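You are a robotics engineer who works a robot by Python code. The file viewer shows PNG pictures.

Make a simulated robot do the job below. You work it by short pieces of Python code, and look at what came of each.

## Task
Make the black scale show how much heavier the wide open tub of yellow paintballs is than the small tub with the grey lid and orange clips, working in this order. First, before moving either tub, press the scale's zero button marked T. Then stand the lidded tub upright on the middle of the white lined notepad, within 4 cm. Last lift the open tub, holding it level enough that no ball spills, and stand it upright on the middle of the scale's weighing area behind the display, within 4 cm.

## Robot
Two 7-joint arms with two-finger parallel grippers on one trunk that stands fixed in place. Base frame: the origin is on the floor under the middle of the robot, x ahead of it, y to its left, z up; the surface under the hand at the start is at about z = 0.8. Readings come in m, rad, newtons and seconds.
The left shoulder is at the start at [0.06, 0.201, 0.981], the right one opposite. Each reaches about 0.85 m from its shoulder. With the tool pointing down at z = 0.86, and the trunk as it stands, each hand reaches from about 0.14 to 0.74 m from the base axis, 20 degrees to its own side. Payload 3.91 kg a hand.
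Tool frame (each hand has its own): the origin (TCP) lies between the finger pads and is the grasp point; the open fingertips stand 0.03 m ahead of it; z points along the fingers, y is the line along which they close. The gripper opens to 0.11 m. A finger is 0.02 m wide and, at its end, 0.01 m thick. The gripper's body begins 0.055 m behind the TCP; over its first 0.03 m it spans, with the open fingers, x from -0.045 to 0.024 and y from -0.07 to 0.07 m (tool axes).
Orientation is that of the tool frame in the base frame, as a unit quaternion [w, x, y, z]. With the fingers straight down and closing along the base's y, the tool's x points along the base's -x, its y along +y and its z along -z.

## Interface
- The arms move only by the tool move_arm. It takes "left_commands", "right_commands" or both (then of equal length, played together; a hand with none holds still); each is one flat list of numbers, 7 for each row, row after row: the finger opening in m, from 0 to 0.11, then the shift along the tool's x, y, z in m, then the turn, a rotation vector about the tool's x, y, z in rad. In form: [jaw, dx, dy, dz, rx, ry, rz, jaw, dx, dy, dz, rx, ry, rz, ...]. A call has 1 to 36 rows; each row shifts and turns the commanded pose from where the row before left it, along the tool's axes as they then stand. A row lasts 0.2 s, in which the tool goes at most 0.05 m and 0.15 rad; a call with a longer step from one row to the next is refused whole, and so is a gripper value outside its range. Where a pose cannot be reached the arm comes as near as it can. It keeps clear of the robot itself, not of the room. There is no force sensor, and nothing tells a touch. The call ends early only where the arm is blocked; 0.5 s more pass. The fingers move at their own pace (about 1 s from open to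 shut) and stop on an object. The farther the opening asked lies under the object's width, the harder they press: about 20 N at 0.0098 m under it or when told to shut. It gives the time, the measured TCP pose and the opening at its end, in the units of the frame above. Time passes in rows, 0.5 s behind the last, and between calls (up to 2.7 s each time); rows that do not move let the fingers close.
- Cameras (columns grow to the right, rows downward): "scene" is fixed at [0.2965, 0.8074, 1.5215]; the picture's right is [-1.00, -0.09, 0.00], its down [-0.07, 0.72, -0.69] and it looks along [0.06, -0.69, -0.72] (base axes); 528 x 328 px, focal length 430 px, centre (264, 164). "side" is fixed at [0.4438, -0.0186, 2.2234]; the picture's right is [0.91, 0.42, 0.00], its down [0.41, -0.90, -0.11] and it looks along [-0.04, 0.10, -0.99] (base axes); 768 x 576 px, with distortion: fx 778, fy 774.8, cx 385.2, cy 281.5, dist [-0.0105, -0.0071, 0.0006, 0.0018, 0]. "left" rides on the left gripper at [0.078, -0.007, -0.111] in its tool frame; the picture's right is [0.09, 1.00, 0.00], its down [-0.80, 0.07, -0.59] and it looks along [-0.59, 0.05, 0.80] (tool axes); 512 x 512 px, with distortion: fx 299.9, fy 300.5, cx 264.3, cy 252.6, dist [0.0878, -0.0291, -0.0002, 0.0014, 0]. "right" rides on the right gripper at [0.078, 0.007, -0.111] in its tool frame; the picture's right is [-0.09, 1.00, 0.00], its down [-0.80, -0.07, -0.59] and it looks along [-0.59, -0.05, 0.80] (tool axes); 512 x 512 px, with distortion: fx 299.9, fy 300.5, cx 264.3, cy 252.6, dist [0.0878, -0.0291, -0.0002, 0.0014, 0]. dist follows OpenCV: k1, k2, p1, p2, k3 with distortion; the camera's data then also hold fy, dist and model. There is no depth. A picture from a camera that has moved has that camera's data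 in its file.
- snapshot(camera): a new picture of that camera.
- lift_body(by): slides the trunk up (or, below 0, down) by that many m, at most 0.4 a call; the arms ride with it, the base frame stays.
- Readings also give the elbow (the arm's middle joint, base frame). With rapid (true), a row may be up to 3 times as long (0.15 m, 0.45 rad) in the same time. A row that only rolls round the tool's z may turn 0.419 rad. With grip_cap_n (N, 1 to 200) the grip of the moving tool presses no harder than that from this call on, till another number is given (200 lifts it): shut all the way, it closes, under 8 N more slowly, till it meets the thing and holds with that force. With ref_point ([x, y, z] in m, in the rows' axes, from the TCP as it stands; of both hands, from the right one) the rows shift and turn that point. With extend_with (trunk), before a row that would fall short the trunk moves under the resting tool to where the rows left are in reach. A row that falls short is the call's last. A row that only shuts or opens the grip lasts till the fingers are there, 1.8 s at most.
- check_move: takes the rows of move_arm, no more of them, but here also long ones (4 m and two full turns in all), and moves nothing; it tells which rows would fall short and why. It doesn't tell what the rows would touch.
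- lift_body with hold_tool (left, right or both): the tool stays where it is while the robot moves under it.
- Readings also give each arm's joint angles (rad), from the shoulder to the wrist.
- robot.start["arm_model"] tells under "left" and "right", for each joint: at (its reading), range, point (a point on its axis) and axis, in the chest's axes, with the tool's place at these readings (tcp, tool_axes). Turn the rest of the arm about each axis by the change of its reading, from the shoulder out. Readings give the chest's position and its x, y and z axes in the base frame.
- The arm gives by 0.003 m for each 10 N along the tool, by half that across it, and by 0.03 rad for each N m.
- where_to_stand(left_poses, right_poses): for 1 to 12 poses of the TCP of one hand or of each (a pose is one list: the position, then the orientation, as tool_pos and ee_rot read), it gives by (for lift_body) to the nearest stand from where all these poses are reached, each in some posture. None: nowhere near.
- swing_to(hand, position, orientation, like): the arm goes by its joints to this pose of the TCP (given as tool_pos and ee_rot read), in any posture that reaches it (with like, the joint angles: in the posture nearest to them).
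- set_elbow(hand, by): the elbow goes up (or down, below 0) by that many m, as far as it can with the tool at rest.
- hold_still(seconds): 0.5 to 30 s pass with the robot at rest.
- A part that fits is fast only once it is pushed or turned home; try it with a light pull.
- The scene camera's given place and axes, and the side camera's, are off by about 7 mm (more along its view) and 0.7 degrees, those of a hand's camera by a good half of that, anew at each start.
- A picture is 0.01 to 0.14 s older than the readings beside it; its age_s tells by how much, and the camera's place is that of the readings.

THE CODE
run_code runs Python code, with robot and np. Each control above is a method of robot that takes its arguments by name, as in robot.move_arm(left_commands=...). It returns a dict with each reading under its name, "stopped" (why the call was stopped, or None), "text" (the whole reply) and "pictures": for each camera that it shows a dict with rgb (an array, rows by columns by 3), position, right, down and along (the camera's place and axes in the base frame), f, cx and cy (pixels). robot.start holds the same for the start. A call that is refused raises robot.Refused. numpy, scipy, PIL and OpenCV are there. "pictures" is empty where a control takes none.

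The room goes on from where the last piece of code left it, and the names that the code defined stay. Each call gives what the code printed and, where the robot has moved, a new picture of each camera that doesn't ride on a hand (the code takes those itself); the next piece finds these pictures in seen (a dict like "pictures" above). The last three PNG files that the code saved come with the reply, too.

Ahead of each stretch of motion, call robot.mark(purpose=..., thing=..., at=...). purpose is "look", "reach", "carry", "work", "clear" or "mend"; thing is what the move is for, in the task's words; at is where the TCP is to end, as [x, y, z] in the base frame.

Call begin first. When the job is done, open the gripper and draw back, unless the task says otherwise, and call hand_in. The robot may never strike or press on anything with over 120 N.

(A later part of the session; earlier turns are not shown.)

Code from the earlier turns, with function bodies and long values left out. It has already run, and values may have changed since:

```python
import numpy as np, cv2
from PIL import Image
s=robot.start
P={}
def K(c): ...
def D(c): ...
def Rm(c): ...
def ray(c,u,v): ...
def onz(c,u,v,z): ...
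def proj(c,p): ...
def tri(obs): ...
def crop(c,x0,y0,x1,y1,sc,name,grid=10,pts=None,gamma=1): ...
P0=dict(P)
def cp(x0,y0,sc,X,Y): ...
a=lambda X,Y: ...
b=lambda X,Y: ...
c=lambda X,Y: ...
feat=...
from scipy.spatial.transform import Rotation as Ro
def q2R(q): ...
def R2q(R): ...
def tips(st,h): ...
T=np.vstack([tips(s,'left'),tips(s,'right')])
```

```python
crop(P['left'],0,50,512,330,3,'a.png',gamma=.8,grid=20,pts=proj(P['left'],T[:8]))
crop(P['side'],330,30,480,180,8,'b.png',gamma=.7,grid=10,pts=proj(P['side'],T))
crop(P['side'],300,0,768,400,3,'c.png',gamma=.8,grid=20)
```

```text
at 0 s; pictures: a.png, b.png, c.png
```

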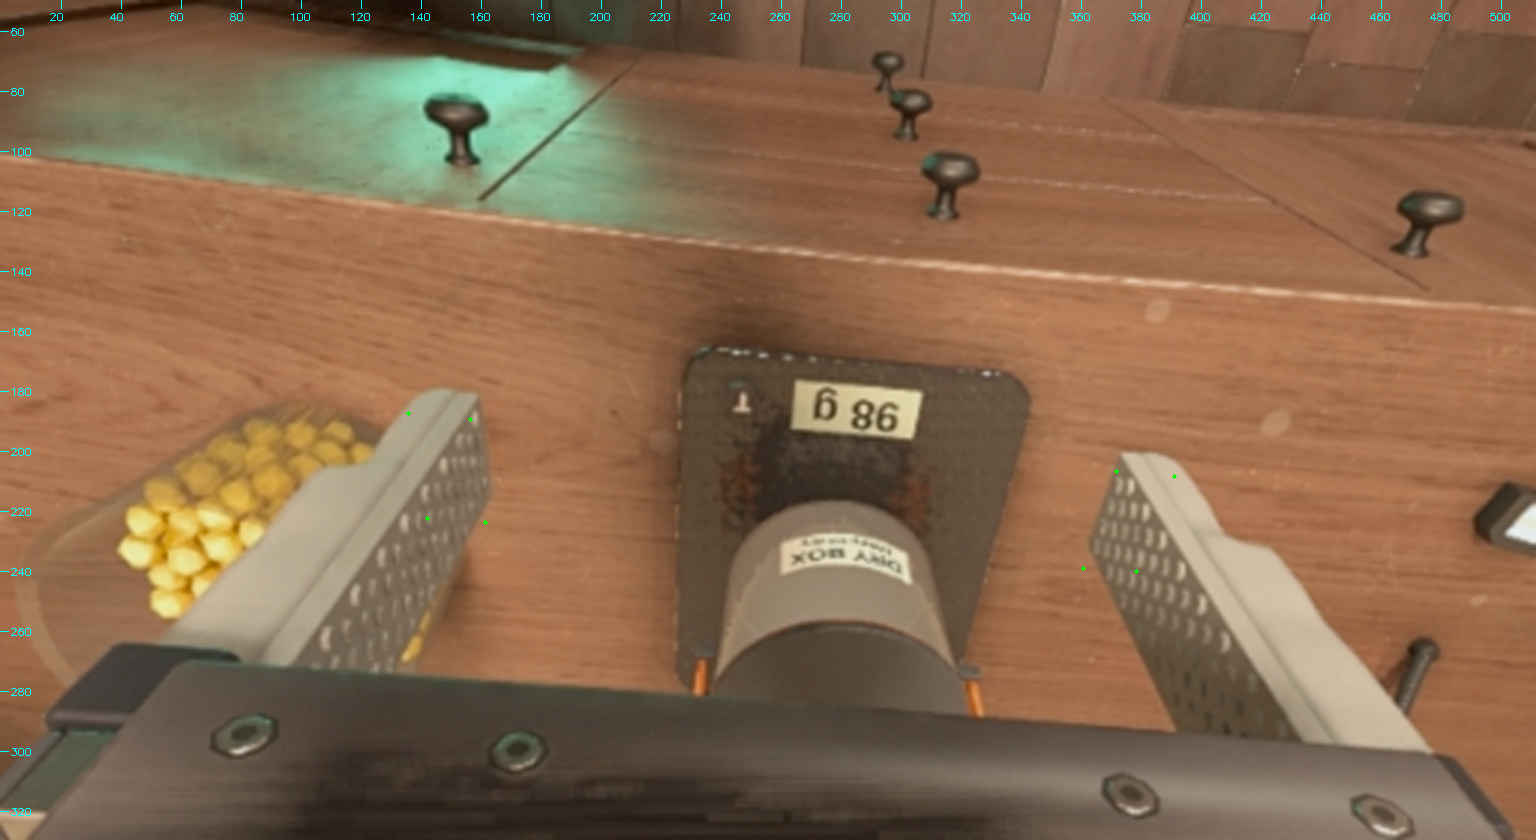

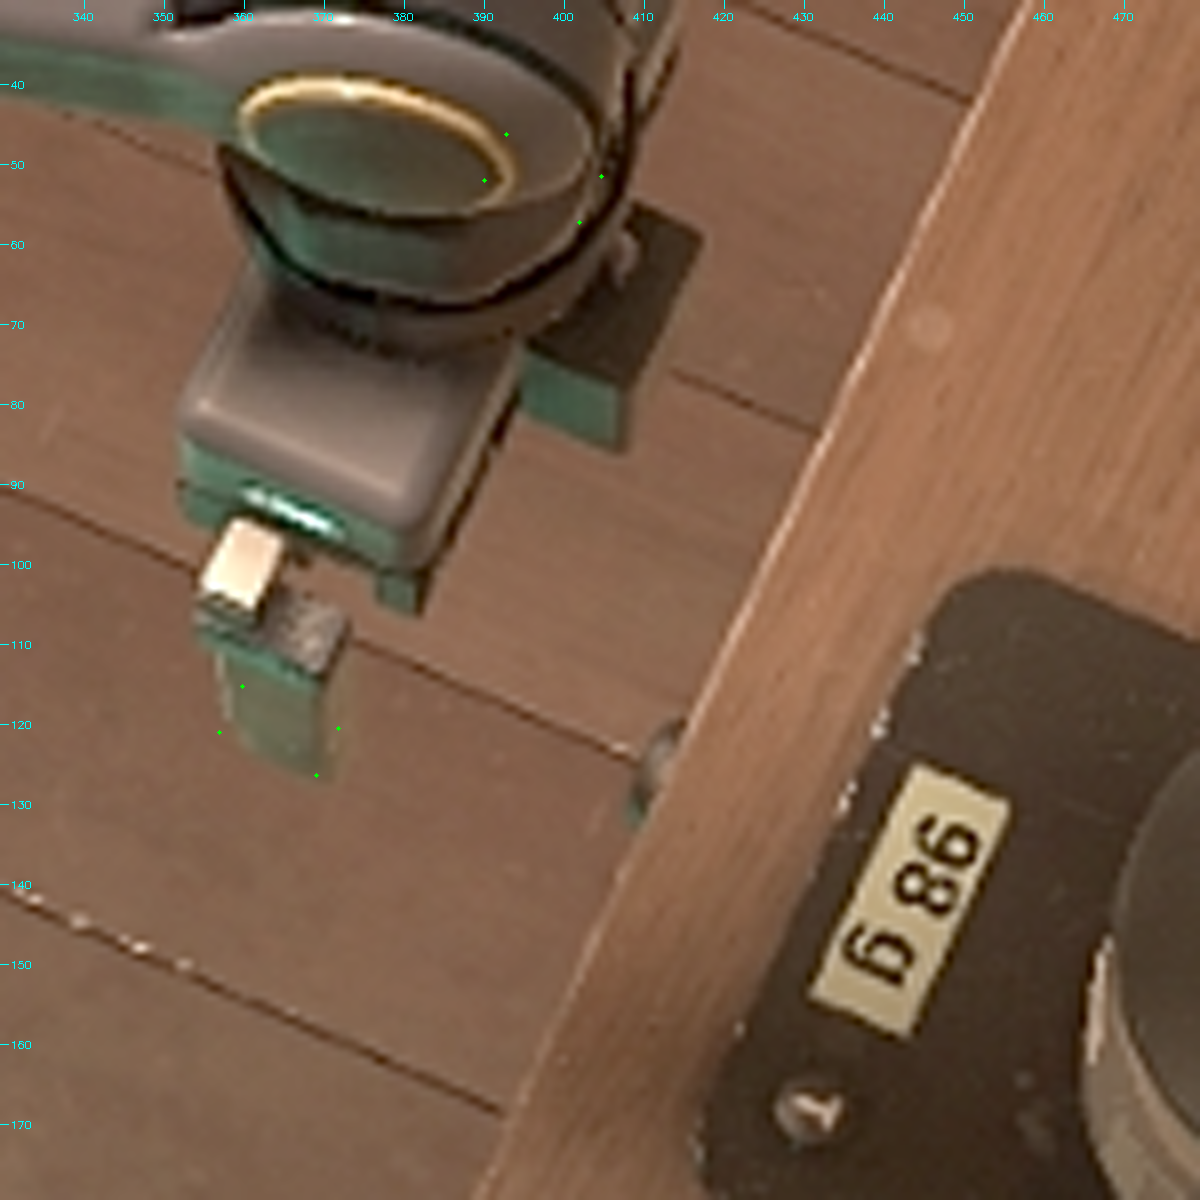

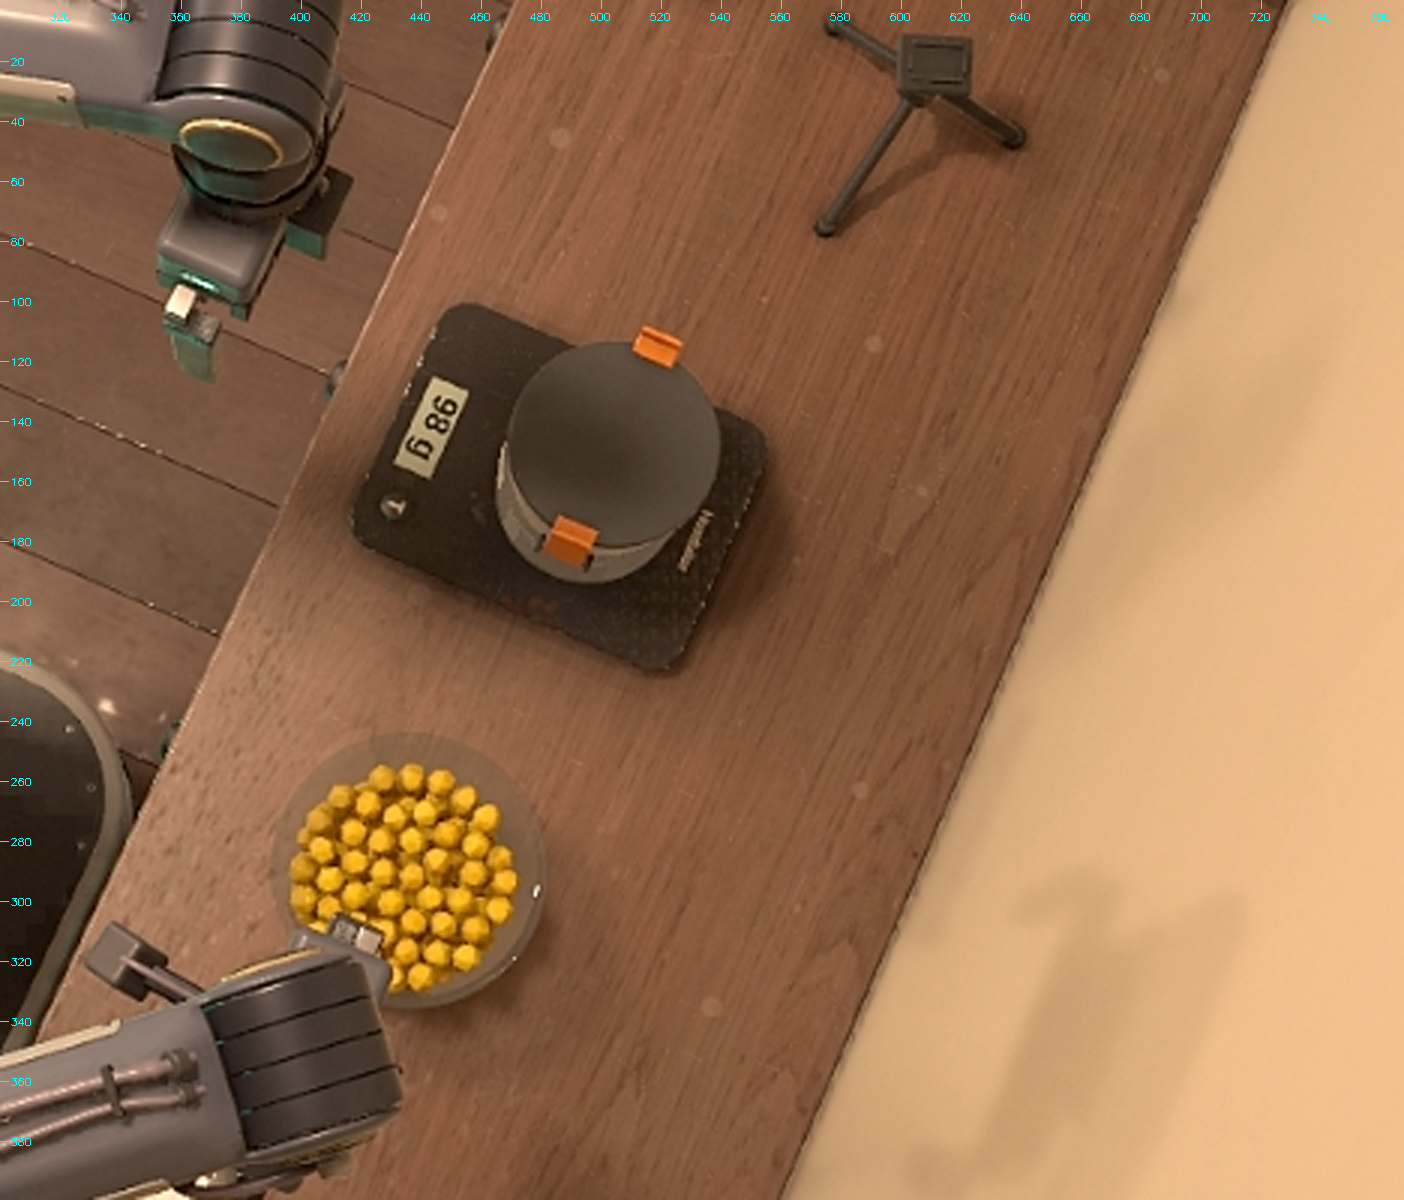

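```python
from scipy.optimize import least_squares
def adj(c,x):
    R=Rm(c); 
    U,_,Vt=np.linalg.svd(R);R=U@Vt
    d=dict(c); d['position']=np.array(c['position'])+R.T@x[:3]
    R2=Ro.from_rotvec(x[3:6]).as_matrix()@R
    d['right'],d['down'],d['along']=R2; return d
IM={'scene':('scene',P0['scene']),'side':('side',P0['side']),'left':('left',P0['left']),'right':('right',P0['right'])}
def ob(im,x0,y0,sc): return lambda X,Y,sg=.6:(im,*cp(x0,y0,sc,X,Y),sg)
a=ob('scene',130,175,8);b=ob('side',405,90,8);c=ob('left',210,150,8)
a2=ob('scene',190,0,6);b2=ob('side',220,340,5);r2=ob('right',0,0,3);l2=ob('left',0,50,3);b3=ob('side',300,0,3);b4=ob('side',330,30,8);a3=ob('scene',0,0,3)
F={'T':[a(1010,494),b(217,628),c(300,275)],
'd1':[a(950,579),b(308,558),c(429,343)],
'd2':[a(1060,586),b(208,515),c(441,212)],
'd3':[a(1028,824),b(314,281),c(781,245)],
'd4':[a(915,812),b(413,323),c(755,371)],
'cl1':[a(483,172,1),b(760,698,1)],
'cl2':[a(594,177,1),b(652,650,1)],
'cl3':[a(372,562,1),b(948,262,1)],
'cl4':[a(489,572,1),b(846,212,1)],
'n1':[r2(638,586),b2(1064,410),a2(87,617)],
'n2':[r2(630,545),b2(1007,383),a2(130,617)],
'n3':[r2(160,575),b2(765,930),a2(208,355)],
'n4':[r2(183,618),b2(822,956),a2(168,355)],
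's1':[r2(1089,738),b3(710,1006),a3(418,481)],
's2':[l2(1157,310),b3(438,212)],
's3':[l2(1276,422),b3(560,138)],
's4':[b3(860,790),a3(309,641)],
'tf':[l2(1423,652,1),b3(824,229,1)],
}
def tp(st,h,v): return np.array(st[h+'_tool_pos'])+q2R(st[h+'_ee_rot'])@np.array(v)
KN=[(tp(s,'left',[.01,-.055,.03]),l2(479,394,2)),(tp(s,'left',[-.01,-.055,.03]),l2(490,497,2)),
(tp(s,'left',[.01,.055,.03]),l2(1121,453,2)),(tp(s,'left',[-.01,.055,.03]),l2(1090,548,2)),
(tp(s,'right',[.01,-.055,.03]),r2(443,599,2)),(tp(s,'right',[-.01,-.055,.03]),r2(479,705,2)),
(tp(s,'right',[.01,.055,.03]),r2(1165,542,2)),(tp(s,'right',[-.01,.055,.03]),r2(1142,650,2)),
(tp(s,'left',[-.01,.063,.03]),a2(748,1103,1.2)),(tp(s,'left',[.01,.063,.03]),a2(836,1108,1.2)),
(tp(s,'right',[-.01,.063,.03]),a2(205,292,1)),(tp(s,'right',[.01,.063,.03]),a2(260,293,1)),
(tp(s,'right',[.01,-.055,.03]),a2(308,119,1)),
(tp(s,'left',[.01,-.063,.03]),b4(238,745,1.2)),(tp(s,'left',[-.01,-.063,.03]),b4(330,783,1.2))]
CN=['scene','side','left','right']
def BA(verbose=True):
    global CX,PT
    names=list(F)
    p0=np.array([tri([(IM[i][1],u,v) for i,u,v,_ in F[n]])[0] for n in names])
    sg={k:np.array([.007,.007,.02,.012,.012,.012])*(1 if k in('scene','side') else .6) for k in CN}
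    def res(x,det=False):
        cx={k:x[6*i:6*i+6] for i,k in enumerate(CN)}
        cams={i:adj(c,cx[k]) for i,(k,c) in IM.items()}
        pts=x[24:].reshape(-1,3); r=[cx[k]/sg[k] for k in CN]; dd=[]
        for n,p in zip(names,pts):
            for i,u,v,w in F[n]:
                e=proj(cams[i],p)[0]-[u,v]; r.append(e/w); dd.append((n,i,e.round(1)))
        for p,(i,u,v,w) in KN:
            e=proj(cams[i],p)[0]-[u,v]; r.append(e/w); dd.append(('kn',i,e.round(1)))
        tb=[pts[names.index(n)][2] for n in names if n[0]=='s']; r.append((np.array(tb)-np.mean(tb))/.001)
        for grp in (['d1','d2','d3','d4'],['n2','n3']):
            tb=[pts[names.index(n)][2] for n in grp]; r.append((np.array(tb)-np.mean(tb))/.0007)
        return dd if det else np.concatenate(r)
    o=least_squares(res,np.r_[np.zeros(24),p0.ravel()],loss='soft_l1',x_scale=.01)
    CX={k:o.x[6*i:6*i+6] for i,k in enumerate(CN)}; PT=dict(zip(names,o.x[24:].reshape(-1,3)))
    cov=np.linalg.inv(o.jac.T@o.jac); sd=np.sqrt(np.diag(cov))
    if verbose:
        for k in CN: print(k,CX[k].round(4))
        for j,n in enumerate(names): print(n,PT[n].round(4),sd[24+3*j:27+3*j].round(4))
        print([d for d in res(o.x,True) if np.abs(d[2]).max()>1])
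BA()
```

```text
scene [-0.004   0.0025 -0.0075  0.0071  0.0092 -0.0016]
side [-0.0005 -0.0068  0.0017  0.0036  0.0042 -0.0088]
left [-0.0004  0.0035 -0.0008  0.0041  0.0033  0.0028]
right [-0.0016  0.0019  0.0171 -0.0027 -0.0059 -0.0023]
T [0.3664 0.3439 0.8194] [0.0014 0.0015 0.0028]
d1 [0.3785 0.3681 0.817 ] [0.0015 0.0016 0.0025]
d2 [0.353  0.368  0.8171] [0.0014 0.0016 0.0025]
d3 [0.3537 0.4294 0.8169] [0.0015 0.0017 0.0025]
d4 [0.3787 0.4292 0.8169] [0.0015 0.0017 0.0025]
cl1 [0.4823 0.3471 0.9351] [0.002  0.0018 0.0031]
cl2 [0.4573 0.3471 0.936 ] [0.0019 0.0018 0.0031]
cl3 [0.4816 0.4499 0.9372] [0.0019 0.0019 0.0031]
cl4 [0.4575 0.4508 0.9383] [0.0019 0.0019 0.0031]
n1 [ 0.5548 -0.0795  0.8037] [0.0022 0.0023 0.0035]
n2 [ 0.5335 -0.0787  0.8059] [0.0022 0.0022 0.0035]
n3 [ 0.5323 -0.2898  0.8057] [0.0024 0.0039 0.0035]
n4 [ 0.5539 -0.2907  0.8047] [0.0025 0.0039 0.0039]
s1 [0.6657 0.141  0.7984] [0.0024 0.0019 0.0029]
s2 [0.3133 0.5331 0.7988] [0.0016 0.0024 0.0031]
s3 [0.3635 0.6097 0.7986] [0.0018 0.003  0.0031]
s4 [0.6974 0.3014 0.7986] [0.0027 0.0019 0.003 ]
tf [0.4879 0.7358 0.8132] [0.003  0.0053 0.0053]
[('tf', 'left', array([-1.1,  0.1])), ('tf', 'side', array([ -0.1, -65.9])), ('kn', 'left', array([ 0.3, -1.2])), ('kn', 'right', array([-1.4, -1.4])), ('kn', 'right', array([-0.3,  1.7])), ('kn', 'side', array([ 0.4, -1.1]))]
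at 0 s; pictures: none, as the robot has not moved
```

```python
del F['tf']; BA(False)
C={k:adj(P0[k],CX[k]) for k in CN}
def fitcirc(obs,x0):
    def res(x):
        r=[]
        for i,u,v,_ in obs:
            p=onz(adj(IM[i][1],CX[IM[i][0]]),u,v,x[2]); r.append(np.hypot(p[0]-x[0],p[1]-x[1])-x[3])
        return np.array(r)*1000
    o=least_squares(res,x0); return o.x.round(4),o.fun.round(1)
lid=[b(514,440),b(560,300),b(700,203),b(800,190),b(1040,330),b(1083,460),b(1040,610),b(900,720),b(810,738),b(560,605),
 a(200,410),a(240,275),a(400,172),a(690,210),a(768,345),a(740,470),a(620,580),a(270,560),
 c(570,860),c(400,890),c(760,900)]
print('lid',fitcirc(lid,[.47,.4,.93,.057]))
bot=[b(482,600),b(510,705),b(600,800),b(730,836),b(850,800),a(520,873),a(400,850),a(680,815),a(770,710),c(555,532),c(400,560),c(720,580)]
print('bot',fitcirc(bot,[.47,.4,.82,.057]))
a5=ob('scene',170,50,8);b5=ob('side',375,225,9);r5=ob('right',300,0,5)
rim=[b5(550,170),b5(138,590),b5(968,590),b5(560,1000),b5(260,295),b5(850,295),b5(850,880),
 a5(130,600),a5(695,560),a5(230,480),a5(600,465),
 r5(790,75),r5(1000,150),r5(900,855),r5(1040,660),r5(250,1010),r5(130,830),r5(600,112),r5(400,1065)]
print('rim',fitcirc(rim,[.47,.15,.93,.075]))
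bo=[a5(430,1060),a5(300,1030),a5(580,1015),a5(660,920),r5(90,560),r5(130,380),r5(260,240)]
print('bo',fitcirc(bo,[.47,.15,.8,.065]))
for n,X,Y in [('a',400,88),('b',320,160),('c',95,660),('d',150,750),('e',880,1070),('f',980,1020),('g',1205,490),('h',1140,392)]:
    print(n,onz(C['side'],*b(X,Y)[1:3],.817).round(4))
print('pad',onz(C['side'],*b2(63,599)[1:3],.8057),PT['n1'],PT['n4'])
print('table edge',onz(C['side'],*b2(165,682)[1:3],.7987),onz(C['side'],*b3(440,165)[1:3],.7987),'wall',onz(C['side'],*b3(1000,700)[1:3],.7987))
print('blue',tri([(C['side'],*b2(1207,703)[1:3]),(C['scene'],*a3(528,48)[1:3])]), onz(C['side'],*b2(1057,1045)[1:3],1.02))
```

```text
lid (array([0.4702, 0.3987, 0.9309, 0.0606]), array([-0.6,  0.6, -0.2, -0.6, -0.7,  0.3, -0.2, -0.8, -0.8, -1.5, -0.5,
        2.6,  1.1, -0.9, -0.9, -0.3, -0.3, -0.8,  1.5,  0.9,  1.9]))
bot (array([0.4706, 0.3986, 0.8186, 0.056 ]), array([ 0.2,  0. ,  0.1,  0.1, -0.8, -0.3,  1.3, -2.1, -0.8,  0.1,  0.6,
        1.7]))
rim (array([0.4633, 0.1318, 0.9133, 0.0779]), array([ 0.2,  0.8, -0.9,  1.1, -0.2, -0.4,  0.4, -1.6,  0.4, -0.9, -0.5,
       -0.3,  0.7,  0.7,  0.5,  0.7, -0.3, -1.4,  1.2]))
bo (array([0.4635, 0.129 , 0.8005, 0.0652]), array([ 0.3,  0.4, -0.8, -0.3, -1.3,  1.5,  0.2]))
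a [0.3534 0.4801 0.817 ]
b [0.3433 0.4567 0.817 ]
c [0.3438 0.3264 0.817 ]
d [0.364  0.3122 0.817 ]
e [0.5465 0.3115 0.817 ]
f [0.5628 0.3316 0.817 ]
g [0.5615 0.4675 0.817 ]
h [0.5387 0.4828 0.817 ]
pad [ 0.25440227 -0.28773422  0.8057    ] [ 0.55459527 -0.07953942  0.80335812] [ 0.5534607  -0.29083458  0.80433986]
table edge [ 0.29955506 -0.3006678   0.7987    ] [0.30157935 0.56308375 0.7987    ] wall [0.75450053 0.38822728 0.7987    ]
blue (array([ 0.6106, -0.1322,  1.0224]), [array([-1. , -0.2]), array([-0.7, -0. ])]) [ 0.61164943 -0.243211    1.02      ]
at 0 s; pictures: none, as the robot has not moved
```

```python
from scipy.spatial.transform import Slerp
def RZX(z,x):
    z=np.array(z,float);z/=np.linalg.norm(z);x=np.array(x,float);x-=z*(x@z);x/=np.linalg.norm(x)
    return np.column_stack([x,np.cross(z,x),z])
CMD={h:(np.array(s[h+'_tool_pos']),q2R(s[h+'_ee_rot'])) for h in('left','right')}
def rows(h,poses,start=None):
    p,R=start or CMD[h]; out=[]
    for p2,R2,j in poses:
        out+= [float(j),*map(float,R.T@(np.array(p2)-p)),*map(float,Ro.from_matrix(R.T@R2).as_rotvec())]; p,R=np.array(p2),R2
    return out
be=np.radians(17)
Rp=RZX([np.sin(be),0,-np.cos(be)],[-1,0,0])
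btn=PT['T'].copy()
tipP=np.array([.008,0,.03])
pP=btn-Rp@tipP
def Rside(sg,al): return RZX([0,-sg*np.sin(al),-np.cos(al)],[0,-sg,0])
def gp(sg,cen,zc,off,al):
    R=Rside(sg,al); return np.array([cen[0],cen[1]+sg*off,zc])-R@np.array([.01,0,.03]),R
tub=np.array([.4704,.3987]); pad=np.array([.4045,-.1840])
up=np.array([0,0,1.])
for ald in (35,45):
    al=np.radians(ald)
    L=[(pP+.04*up,Rp,0),(pP,Rp,0),(pP+.16*up,Rp,0)];Rr=[(*CMD['right'],.11)]*3
    for sg,Q in((1,L),(-1,Rr)):
        p,R=gp(sg,tub,.89,.036,al); p2,_=gp(sg,pad,.879,.036,al)
        Q+=[(p-R[:,2]*.08+.03*up,R,.11),(p,R,.11),(p+.13*up,R,.09),(p2+.14*up,R,.09),(p2,R,.09),(p2-R[:,2]*.07,R,.11)]
    r=robot.check_move(left_commands=rows('left',L),right_commands=rows('right',Rr)); print(ald,r['text'])
print(r.keys())
# ball top level
print(tri([(C['side'],*b5(562,308)[1:3]),(C['right'],*r5(800,440)[1:3])]),tri([(C['side'],*b5(720,848)[1:3]),(C['right'],*r5(295,863)[1:3])]),tri([(C['side'],*b5(585,905)[1:3]),(C['right'],*r5(203,785)[1:3])]))
```

```text
35 every row is in reach
45 left hand would fall short: row 4 (row 4: joint 6 at its end (1 is at the shoulder); short by 0.015 m and 0.122 rad; the last pose is in reach with the trunk moved by 0.05 m; with extend_with the robot looks for a place from which the rows are in reach)
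dict_keys(['stopped', 'text', 'left hand would fall short', 'pictures'])
(array([0.4432, 0.1869, 0.8635]), [array([-0.1, -0.1]), array([-0.2,  0.3])]) (array([0.5138, 0.1018, 0.8674]), [array([-0., -0.]), array([-0.,  0.])]) (array([0.4945, 0.0809, 0.8667]), [array([0. , 0.1]), array([ 0.2, -0.1])])
at 0 s; pictures: scene, side
```

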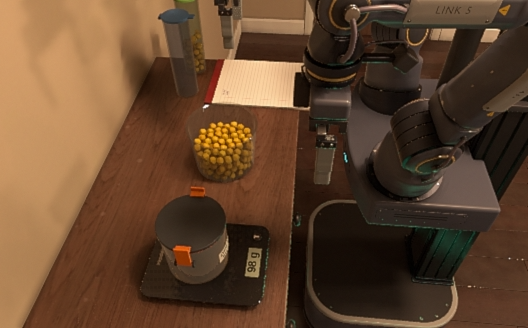

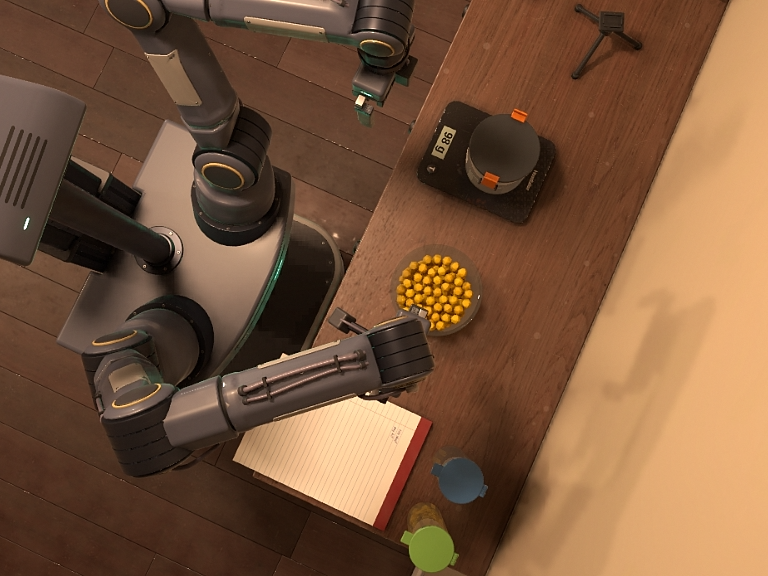

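```python
from scipy.interpolate import PchipInterpolator
def ease(n,ramp=.3):
    t=(np.arange(n)+.5)/n; v=np.minimum(1,np.minimum(t,1-t)/ramp+.08); c=np.cumsum(v); return c/c[-1]
def curve(h,way,ts=None):
    # way: list of (p,R,jaw); smooth path from the commanded pose through them
    p0,R0=CMD[h]; ps=np.array([p0]+[w[0] for w in way]); Rs=[R0]+[w[1] for w in way]
    rv=np.array([Ro.from_matrix(R@R0.T).as_rotvec() for R in Rs])
    if ts is None:
        d=np.maximum(np.linalg.norm(np.diff(ps,axis=0),axis=1),np.linalg.norm(np.diff(rv,axis=0),axis=1)/3)+1e-6
        ts=np.r_[0,np.cumsum(d)]/d.sum()
    js=[JAW[h]]+[w[2] for w in way]
    f=PchipInterpolator(ts,np.hstack([ps,rv]))
    return lambda t:(f(t)[:3],Ro.from_rotvec(f(t)[3:]).as_matrix()@R0,float(np.clip(np.interp(t,ts,js),0,.11)))
JAW={'left':.11,'right':.11}
def plan(ways,vmax=.04,wmax=.125,ts=None,nmin=2,ramp=.3):
    fs={h:curve(h,w,ts) for h,w in ways.items()}
    for n in range(nmin,80):
        Q={h:[f(t) for t in ease(n,ramp)] for h,f in fs.items()}
        A=np.vstack([np.array(rows(h,Q[h])).reshape(-1,7) for h in Q])
        if np.linalg.norm(A[:,1:4],axis=1).max()<=vmax and np.linalg.norm(A[:,4:],axis=1).max()<=wmax: return Q
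def chk(Q): return robot.check_move(**{h+'_commands':rows(h,Q[h]) for h in Q})['text']
def run(Q,**kw):
    global ST
    r=robot.move_arm(**{h+'_commands':rows(h,Q[h]) for h in Q},**kw); ST=r
    print('rows',len(list(Q.values())[0]),'stopped',r['stopped'],'t',r['clock'])
    for h in Q:
        p,R,j=Q[h][-1]; CMD[h]=(np.array(p),R); JAW[h]=j
        print(h,r[h+'_tool_pos'],'err mm',((np.array(r[h+'_tool_pos'])-p)*1000).round(1),'rot',Ro.from_matrix(q2R(r[h+'_ee_rot'])@R.T).as_rotvec().round(3),'gap',r[h+'_finger_gap'],'q',r[h+'_joint angles'])
    if r['stopped'] or 'short' in r['text']: print(r['text'])
    return r
def snap(k):
    c=robot.snapshot(camera=k)['pictures'][k]; return c,adj(c,CX[k])
hov=pP+.03*up
Q=plan({'left':[(hov+np.array([-.012,0,.07]),Rp,0),(hov,Rp,0)]})
print(chk(Q))
robot.mark(purpose='reach',thing="the scale's zero button marked T",at=hov.tolist())
run(Q)
L1,L1a=snap('left'); S1=ST
T=tips(ST,'left')
crop(L1,130,60,400,330,4,'a.png',gamma=.7,pts=proj(L1a,np.vstack([T]+[PT[k] for k in('T','d1','d2','d3','d4')])))
Image.fromarray(L1['rgb']).save('b.png')
```

```text
every row is in reach
rows 9 stopped None t 3.0
left [0.3624, 0.3442, 0.8813] err mm [-3.  -0.1  0.9] rot [-0.002 -0.002 -0.   ] gap 0.0 q [0.269, 0.061, -0.127, 2.196, -0.393, 0.501, -0.138]
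at 3 s; pictures: scene, side, a.png, b.png
```

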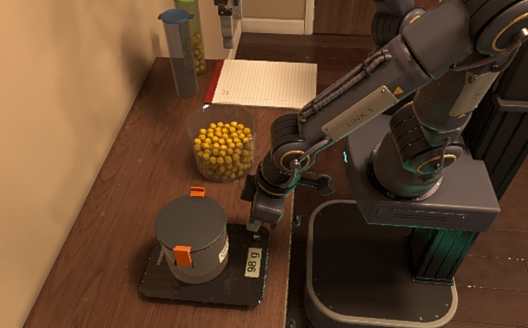

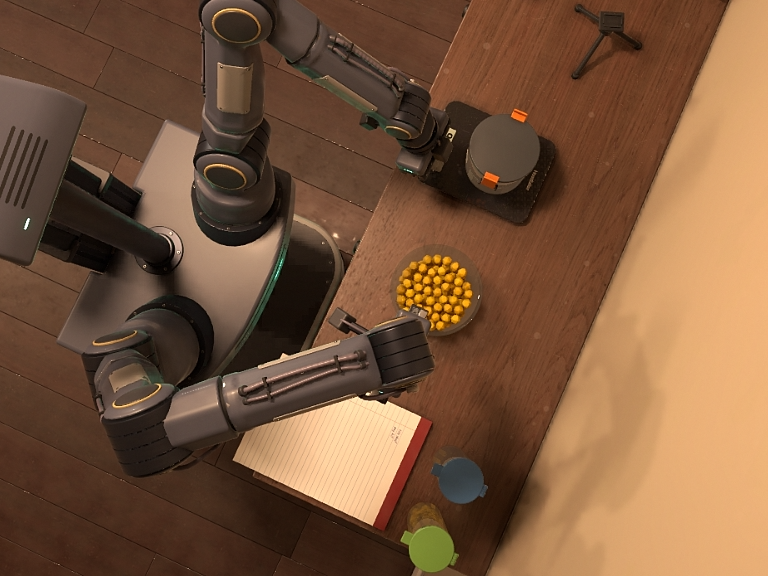

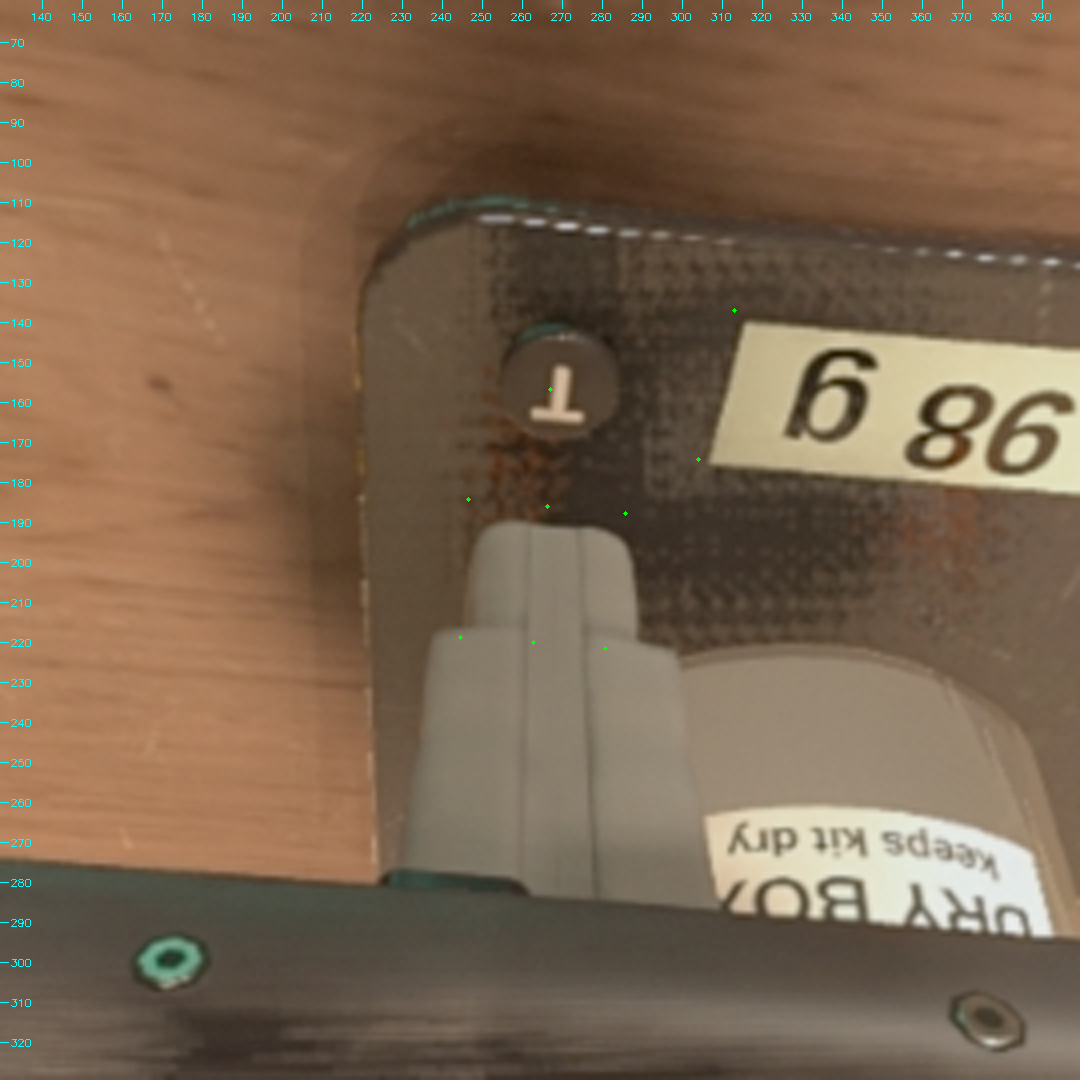

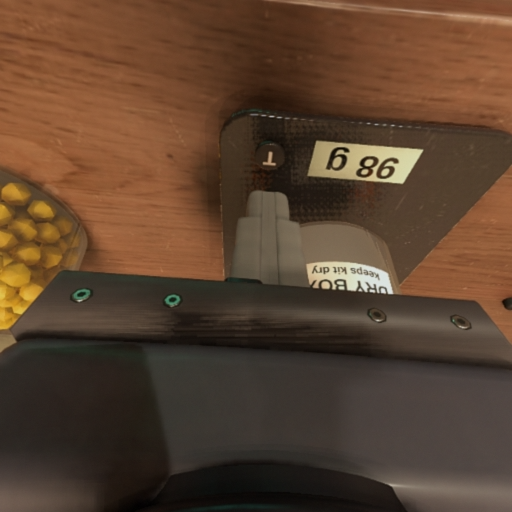

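```python
r=robot.snapshot(camera='left'); print(r['text'])
L1=r['pictures']['left']; print(L1['position'], S1['pictures'].keys())
IM['L1']=('left',L1)
e=ob('L1',130,60,4)
F['T'].append(e(559,397)); F['d1'].append(e(709,464)); F['d2'].append(e(745,321))
crop(L1,380,130,440,200,14,'a.png',gamma=.7)
g=L1['rgb'].astype(float).mean(2).astype(np.float32)
cs=cv2.cornerSubPix(g,np.array([[[420,150]],[[404,184]],[[316,140]],[[307,175]]],np.float32),(3,3),(-1,-1),(3,30,.01)); print(cs.reshape(-1,2), F['d1'][-1],F['d2'][-1])
F['d3'].append(('L1',*cs[0,0],.6)); F['d4'].append(('L1',*cs[1,0],.6))
BA()
```

```text
taken
[0.2569 0.338  0.9639] dict_keys([])
[[420.      150.     ]
 [402.17117 183.33458]
 [315.90677 140.24918]
 [306.93347 175.44887]] ('L1', 306.75, 175.5, 0.6) ('L1', 315.75, 139.75, 0.6)
scene [-0.0046  0.0006 -0.0112  0.0103  0.0095 -0.0045]
side [-0.0027 -0.004  -0.0019  0.0014  0.0019 -0.0106]
left [-0.0017  0.0027 -0.0025  0.0096 -0.0034  0.0036]
right [-0.0017  0.0017  0.0171 -0.0014 -0.0062 -0.0044]
T [0.3677 0.3456 0.8192] [0.0013 0.0007 0.0017]
d1 [0.3797 0.3703 0.8166] [0.0013 0.0008 0.0015]
d2 [0.3544 0.37   0.8169] [0.0012 0.0008 0.0016]
d3 [0.3558 0.43   0.8164] [0.0013 0.0013 0.0016]
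d4 [0.38   0.4312 0.8165] [0.0013 0.0011 0.0015]
cl1 [0.4838 0.3481 0.9353] [0.0019 0.0016 0.0029]
cl2 [0.4587 0.3481 0.9362] [0.0019 0.0016 0.0029]
cl3 [0.4833 0.4512 0.9376] [0.0019 0.0016 0.0029]
cl4 [0.4591 0.4521 0.9387] [0.0018 0.0016 0.0029]
n1 [ 0.5558 -0.0796  0.8023] [0.0022 0.0021 0.0032]
n2 [ 0.5344 -0.0788  0.8043] [0.0021 0.002  0.0031]
n3 [ 0.5327 -0.2906  0.8041] [0.0024 0.0035 0.0032]
n4 [ 0.5545 -0.2915  0.803 ] [0.0025 0.0036 0.0036]
s1 [0.6674 0.1414 0.7977] [0.0023 0.0017 0.0023]
s2 [0.3143 0.536  0.7979] [0.0015 0.0018 0.0025]
s3 [0.3648 0.6134 0.7978] [0.0018 0.0022 0.0025]
s4 [0.6998 0.3021 0.798 ] [0.0025 0.0016 0.0024]
[('kn', 'left', array([1.1, 0.5])), ('kn', 'left', array([1.9, 0.7])), ('kn', 'left', array([-1.5, -0.4])), ('kn', 'right', array([-1.3, -1.8])), ('kn', 'right', array([-0.2,  1.3]))]
at 3 s; pictures: a.png
```

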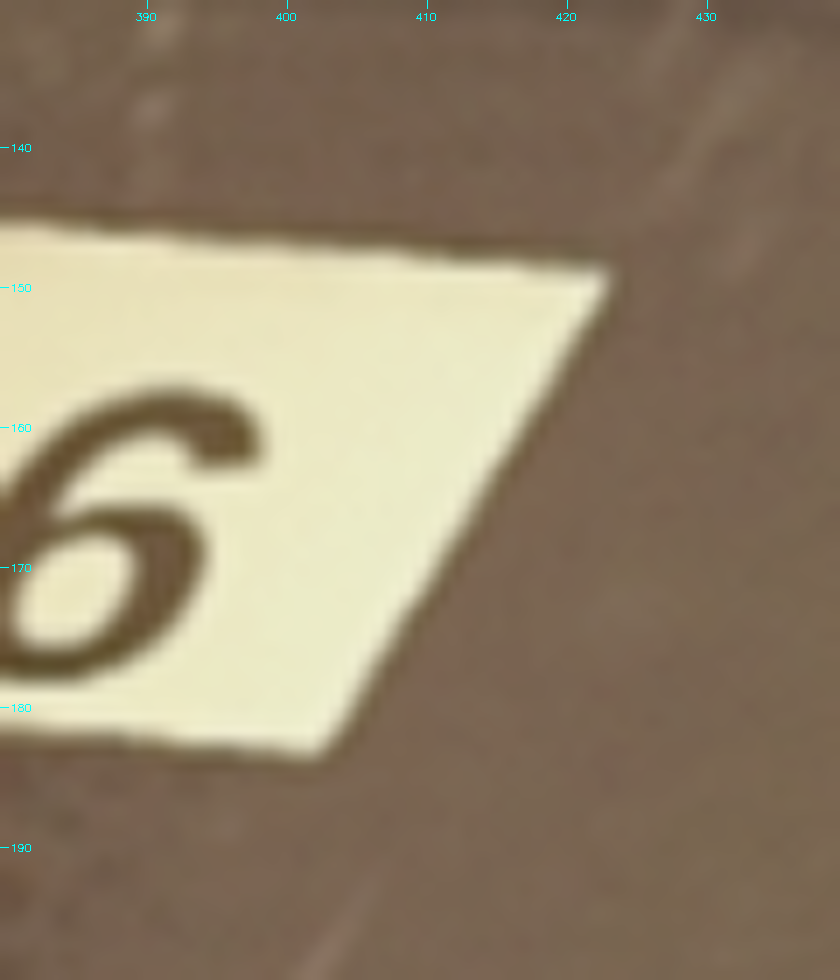

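```python
F['d3'][-1]=('L1',423.2,148.7,.6); F['d4'][-1]=('L1',402.6,183.7,.6); BA(False); print(PT['T'],PT['d1'])
off=np.array(S1['left_tool_pos'])-CMD['left'][0]
tgt=PT['T']+np.array([-.001,0,0])-Rp@np.array([.009,0,.03])-off*.7
print(tgt,CMD['left'][0])
Q={'left':[(tgt+dz*up,Rp,0) for dz in (.02,.009,.003,-.001,-.0035)]}
robot.mark(purpose='work',thing="the scale's zero button marked T",at=(tgt-.0035*up).tolist())
run(Q); L2,L2a=snap('left'); S2=ST
Q={'left':[(tgt+dz*up,Rp,0) for dz in (.006,.025,.045)]}
robot.mark(purpose='clear',thing="the scale's zero button marked T",at=(tgt+.045*up).tolist())
run(Q); L3,L3a=snap('left')
Image.fromarray(np.hstack([L2['rgb'][80:300,180:500],L3['rgb'][80:300,180:500]])).resize((1280,440),Image.LANCZOS).save('a.png')
```

```text
[0.36733631 0.34554557 0.81980833] [0.37926373 0.37016772 0.81710687]
[0.3683022  0.34559714 0.85051665] [0.36544328 0.34427368 0.88042548]
rows 5 stopped None t 4.3
left [0.3652, 0.3445, 0.8506] err mm [-3.1 -1.1  3.6] rot [ 0.    -0.002  0.   ] gap 0.0 q [0.283, 0.154, -0.154, 2.218, -0.431, 0.377, -0.113]
rows 3 stopped None t 5.3
left [0.3656, 0.3432, 0.8971] err mm [-2.7 -2.4  1.6] rot [ 0.    -0.002  0.   ] gap 0.0 q [0.255, 0.03, -0.117, 2.169, -0.379, 0.562, -0.14]
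at 5 s; pictures: scene, side, a.png
```

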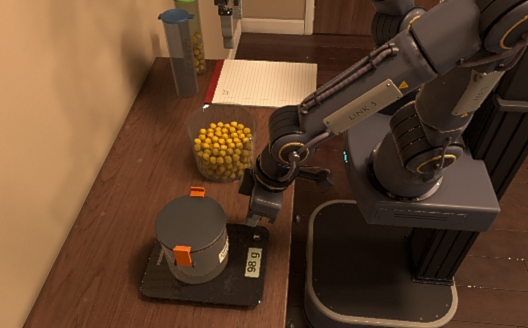

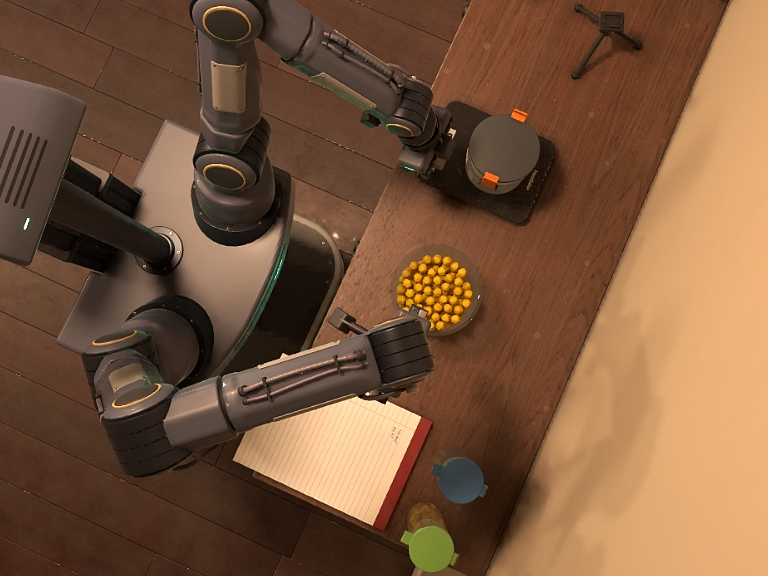

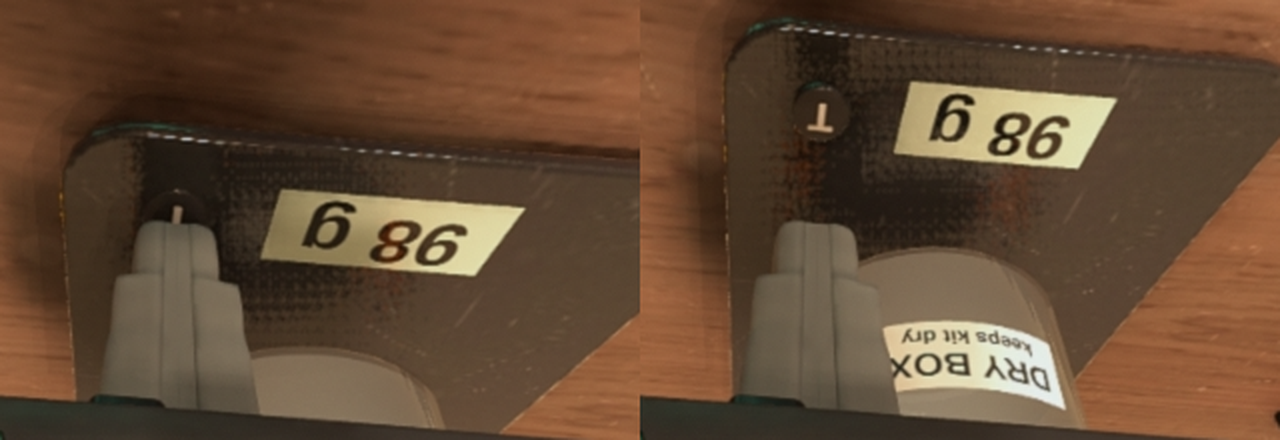

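```python
L4,L4a=snap('left')
def dispcorners(c):
    im=c['rgb'].astype(float); ca=adj(c,CX['left']); q=proj(ca,[PT[k] for k in('d1','d2','d3','d4')])
    g=im[...,1]; from scipy.ndimage import map_coordinates
    lines=[]
    for i in range(4):
        A,B=q[i],q[(i+1)%4]; n=np.array([(B-A)[1],-(B-A)[0]]);n/=np.linalg.norm(n)
        if n@((A+B)/2-q.mean(0))<0:n=-n
        pts=[]
        for t in np.linspace(.15,.85,15):
            p=A+(B-A)*t; ss=np.arange(7,-7,-.1); v=map_coordinates(g,[(p[1]+ss*n[1]),(p[0]+ss*n[0])],order=1)
            th=(v[:20].mean()+v.max())/2; k=np.argmax(v>th); pts.append(p+ss[k]*n)
        vx,vy,x0,y0=cv2.fitLine(np.array(pts,np.float32),cv2.DIST_HUBER,0,.01,.01).ravel(); lines.append(np.cross([x0,y0,1],[x0+vx,y0+vy,1]))
    out=[np.cross(lines[i-1],lines[i]) for i in range(4)]; return np.array([o[:2]/o[2] for o in out]),q
DP=np.array([PT[k] for k in('d1','d2','d3','d4')])
for nm,c_ in(('L1',L1),('L2',L2),('L3',L3),('L4',L4)):
    m,q=dispcorners(c_); ca=adj(c_,CX['left'])
    def res(x):
        d=dict(ca);d['position']=ca['position']+x; return (proj(d,DP)-m).ravel()
    o=least_squares(res,np.zeros(3),x_scale=.01); print(nm,c_['position'],o.x.round(4),(ca['position']+o.x).round(4),o.fun.round(1))
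    if nm=='L2':
        d=dict(ca);d['position']=ca['position']+o.x; L2b=d
    if nm=='L1':
        d=dict(ca);d['position']=ca['position']+o.x; L1b=d
th=np.linspace(0,2*np.pi,24,endpoint=False)
cb=onz(L1b,*e(559,388)[1:3],PT['T'][2]);print(cb)
circ=cb+.0092*np.c_[np.cos(th),np.sin(th),0*th]
crop(L1,235,125,305,205,12,'a.png',gamma=.6,pts=proj(L1b,circ))
crop(L2,235,150,305,230,12,'b.png',gamma=.6,pts=proj(L2b,circ))
Image.fromarray(L4['rgb']).save('c.png')
```

```text
L1 [0.2569 0.338  0.9639] [-0.0009 -0.0005  0.0011] [0.2563 0.3358 0.9684] [ 0.1  0.4  0.2 -0.4 -0.2 -0.3 -0.   0.4]
L2 [0.2577 0.3386 0.9338] [ 0.0012 -0.0005 -0.0004] [0.2591 0.3364 0.9368] [ 0.2  0.4  0.1 -0.3 -0.1 -0.5 -0.2  0.5]
L3 [0.2584 0.3378 0.9798] [-0.0002 -0.      0.001 ] [0.2585 0.3361 0.9842] [ 0.1  0.2  0.2 -0.5 -0.1 -0.2 -0.2  0.5]
L4 [0.2584 0.3378 0.9798] [-0.0001 -0.      0.001 ] [0.2586 0.3362 0.9841] [ 0.2  0.3  0.1 -0.5 -0.2 -0.2 -0.1  0.5]
[0.36574181 0.34493573 0.81980833]
at 5 s; pictures: a.png, b.png, c.png
```

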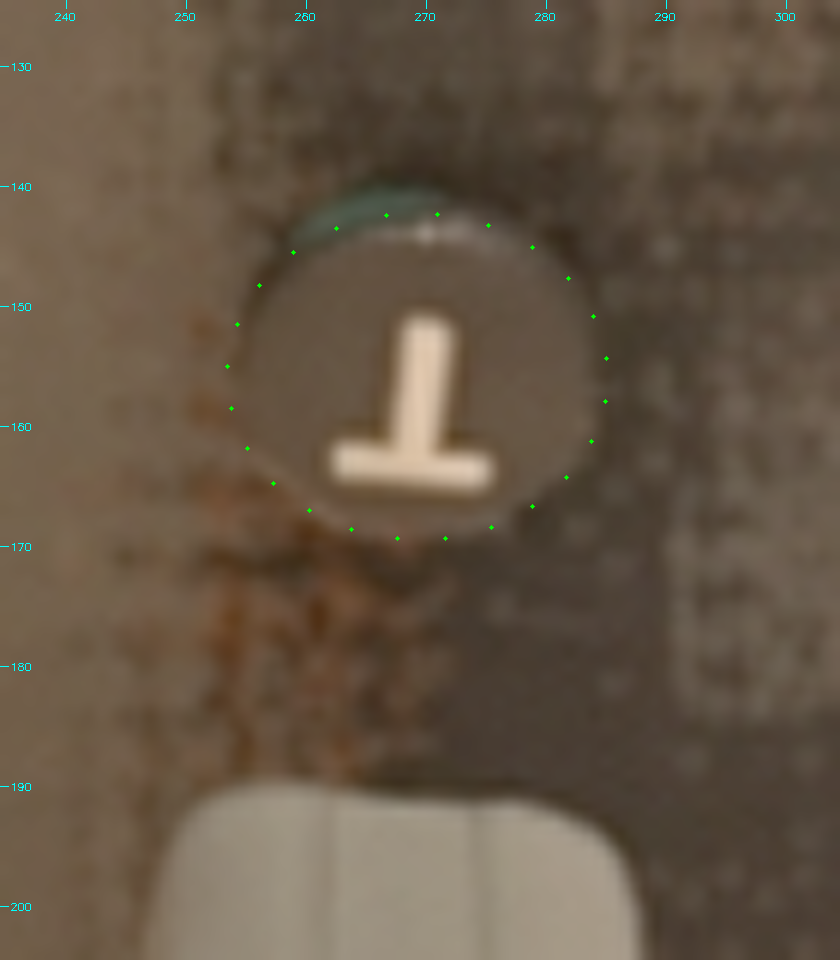

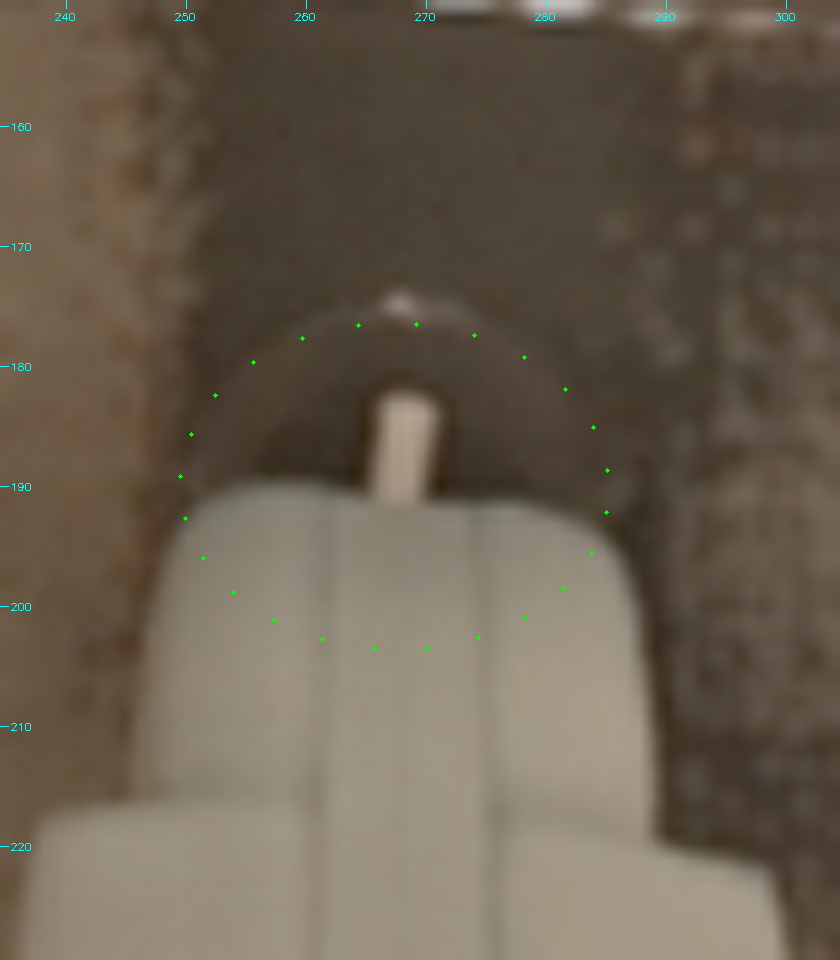

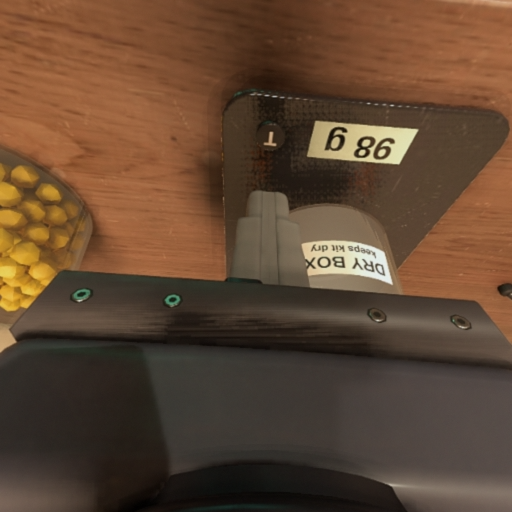

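```python
r=robot.hold_still(seconds=1.5); print(r['clock'],r['left_tool_pos'])
L4,L4a=snap('left'); Image.fromarray(L4['rgb'][60:300,180:512]).resize((996,720),Image.LANCZOS).save('a.png')
```

```text
6.8 [0.3665, 0.3435, 0.8969]
at 7 s; pictures: scene, side, a.png
```

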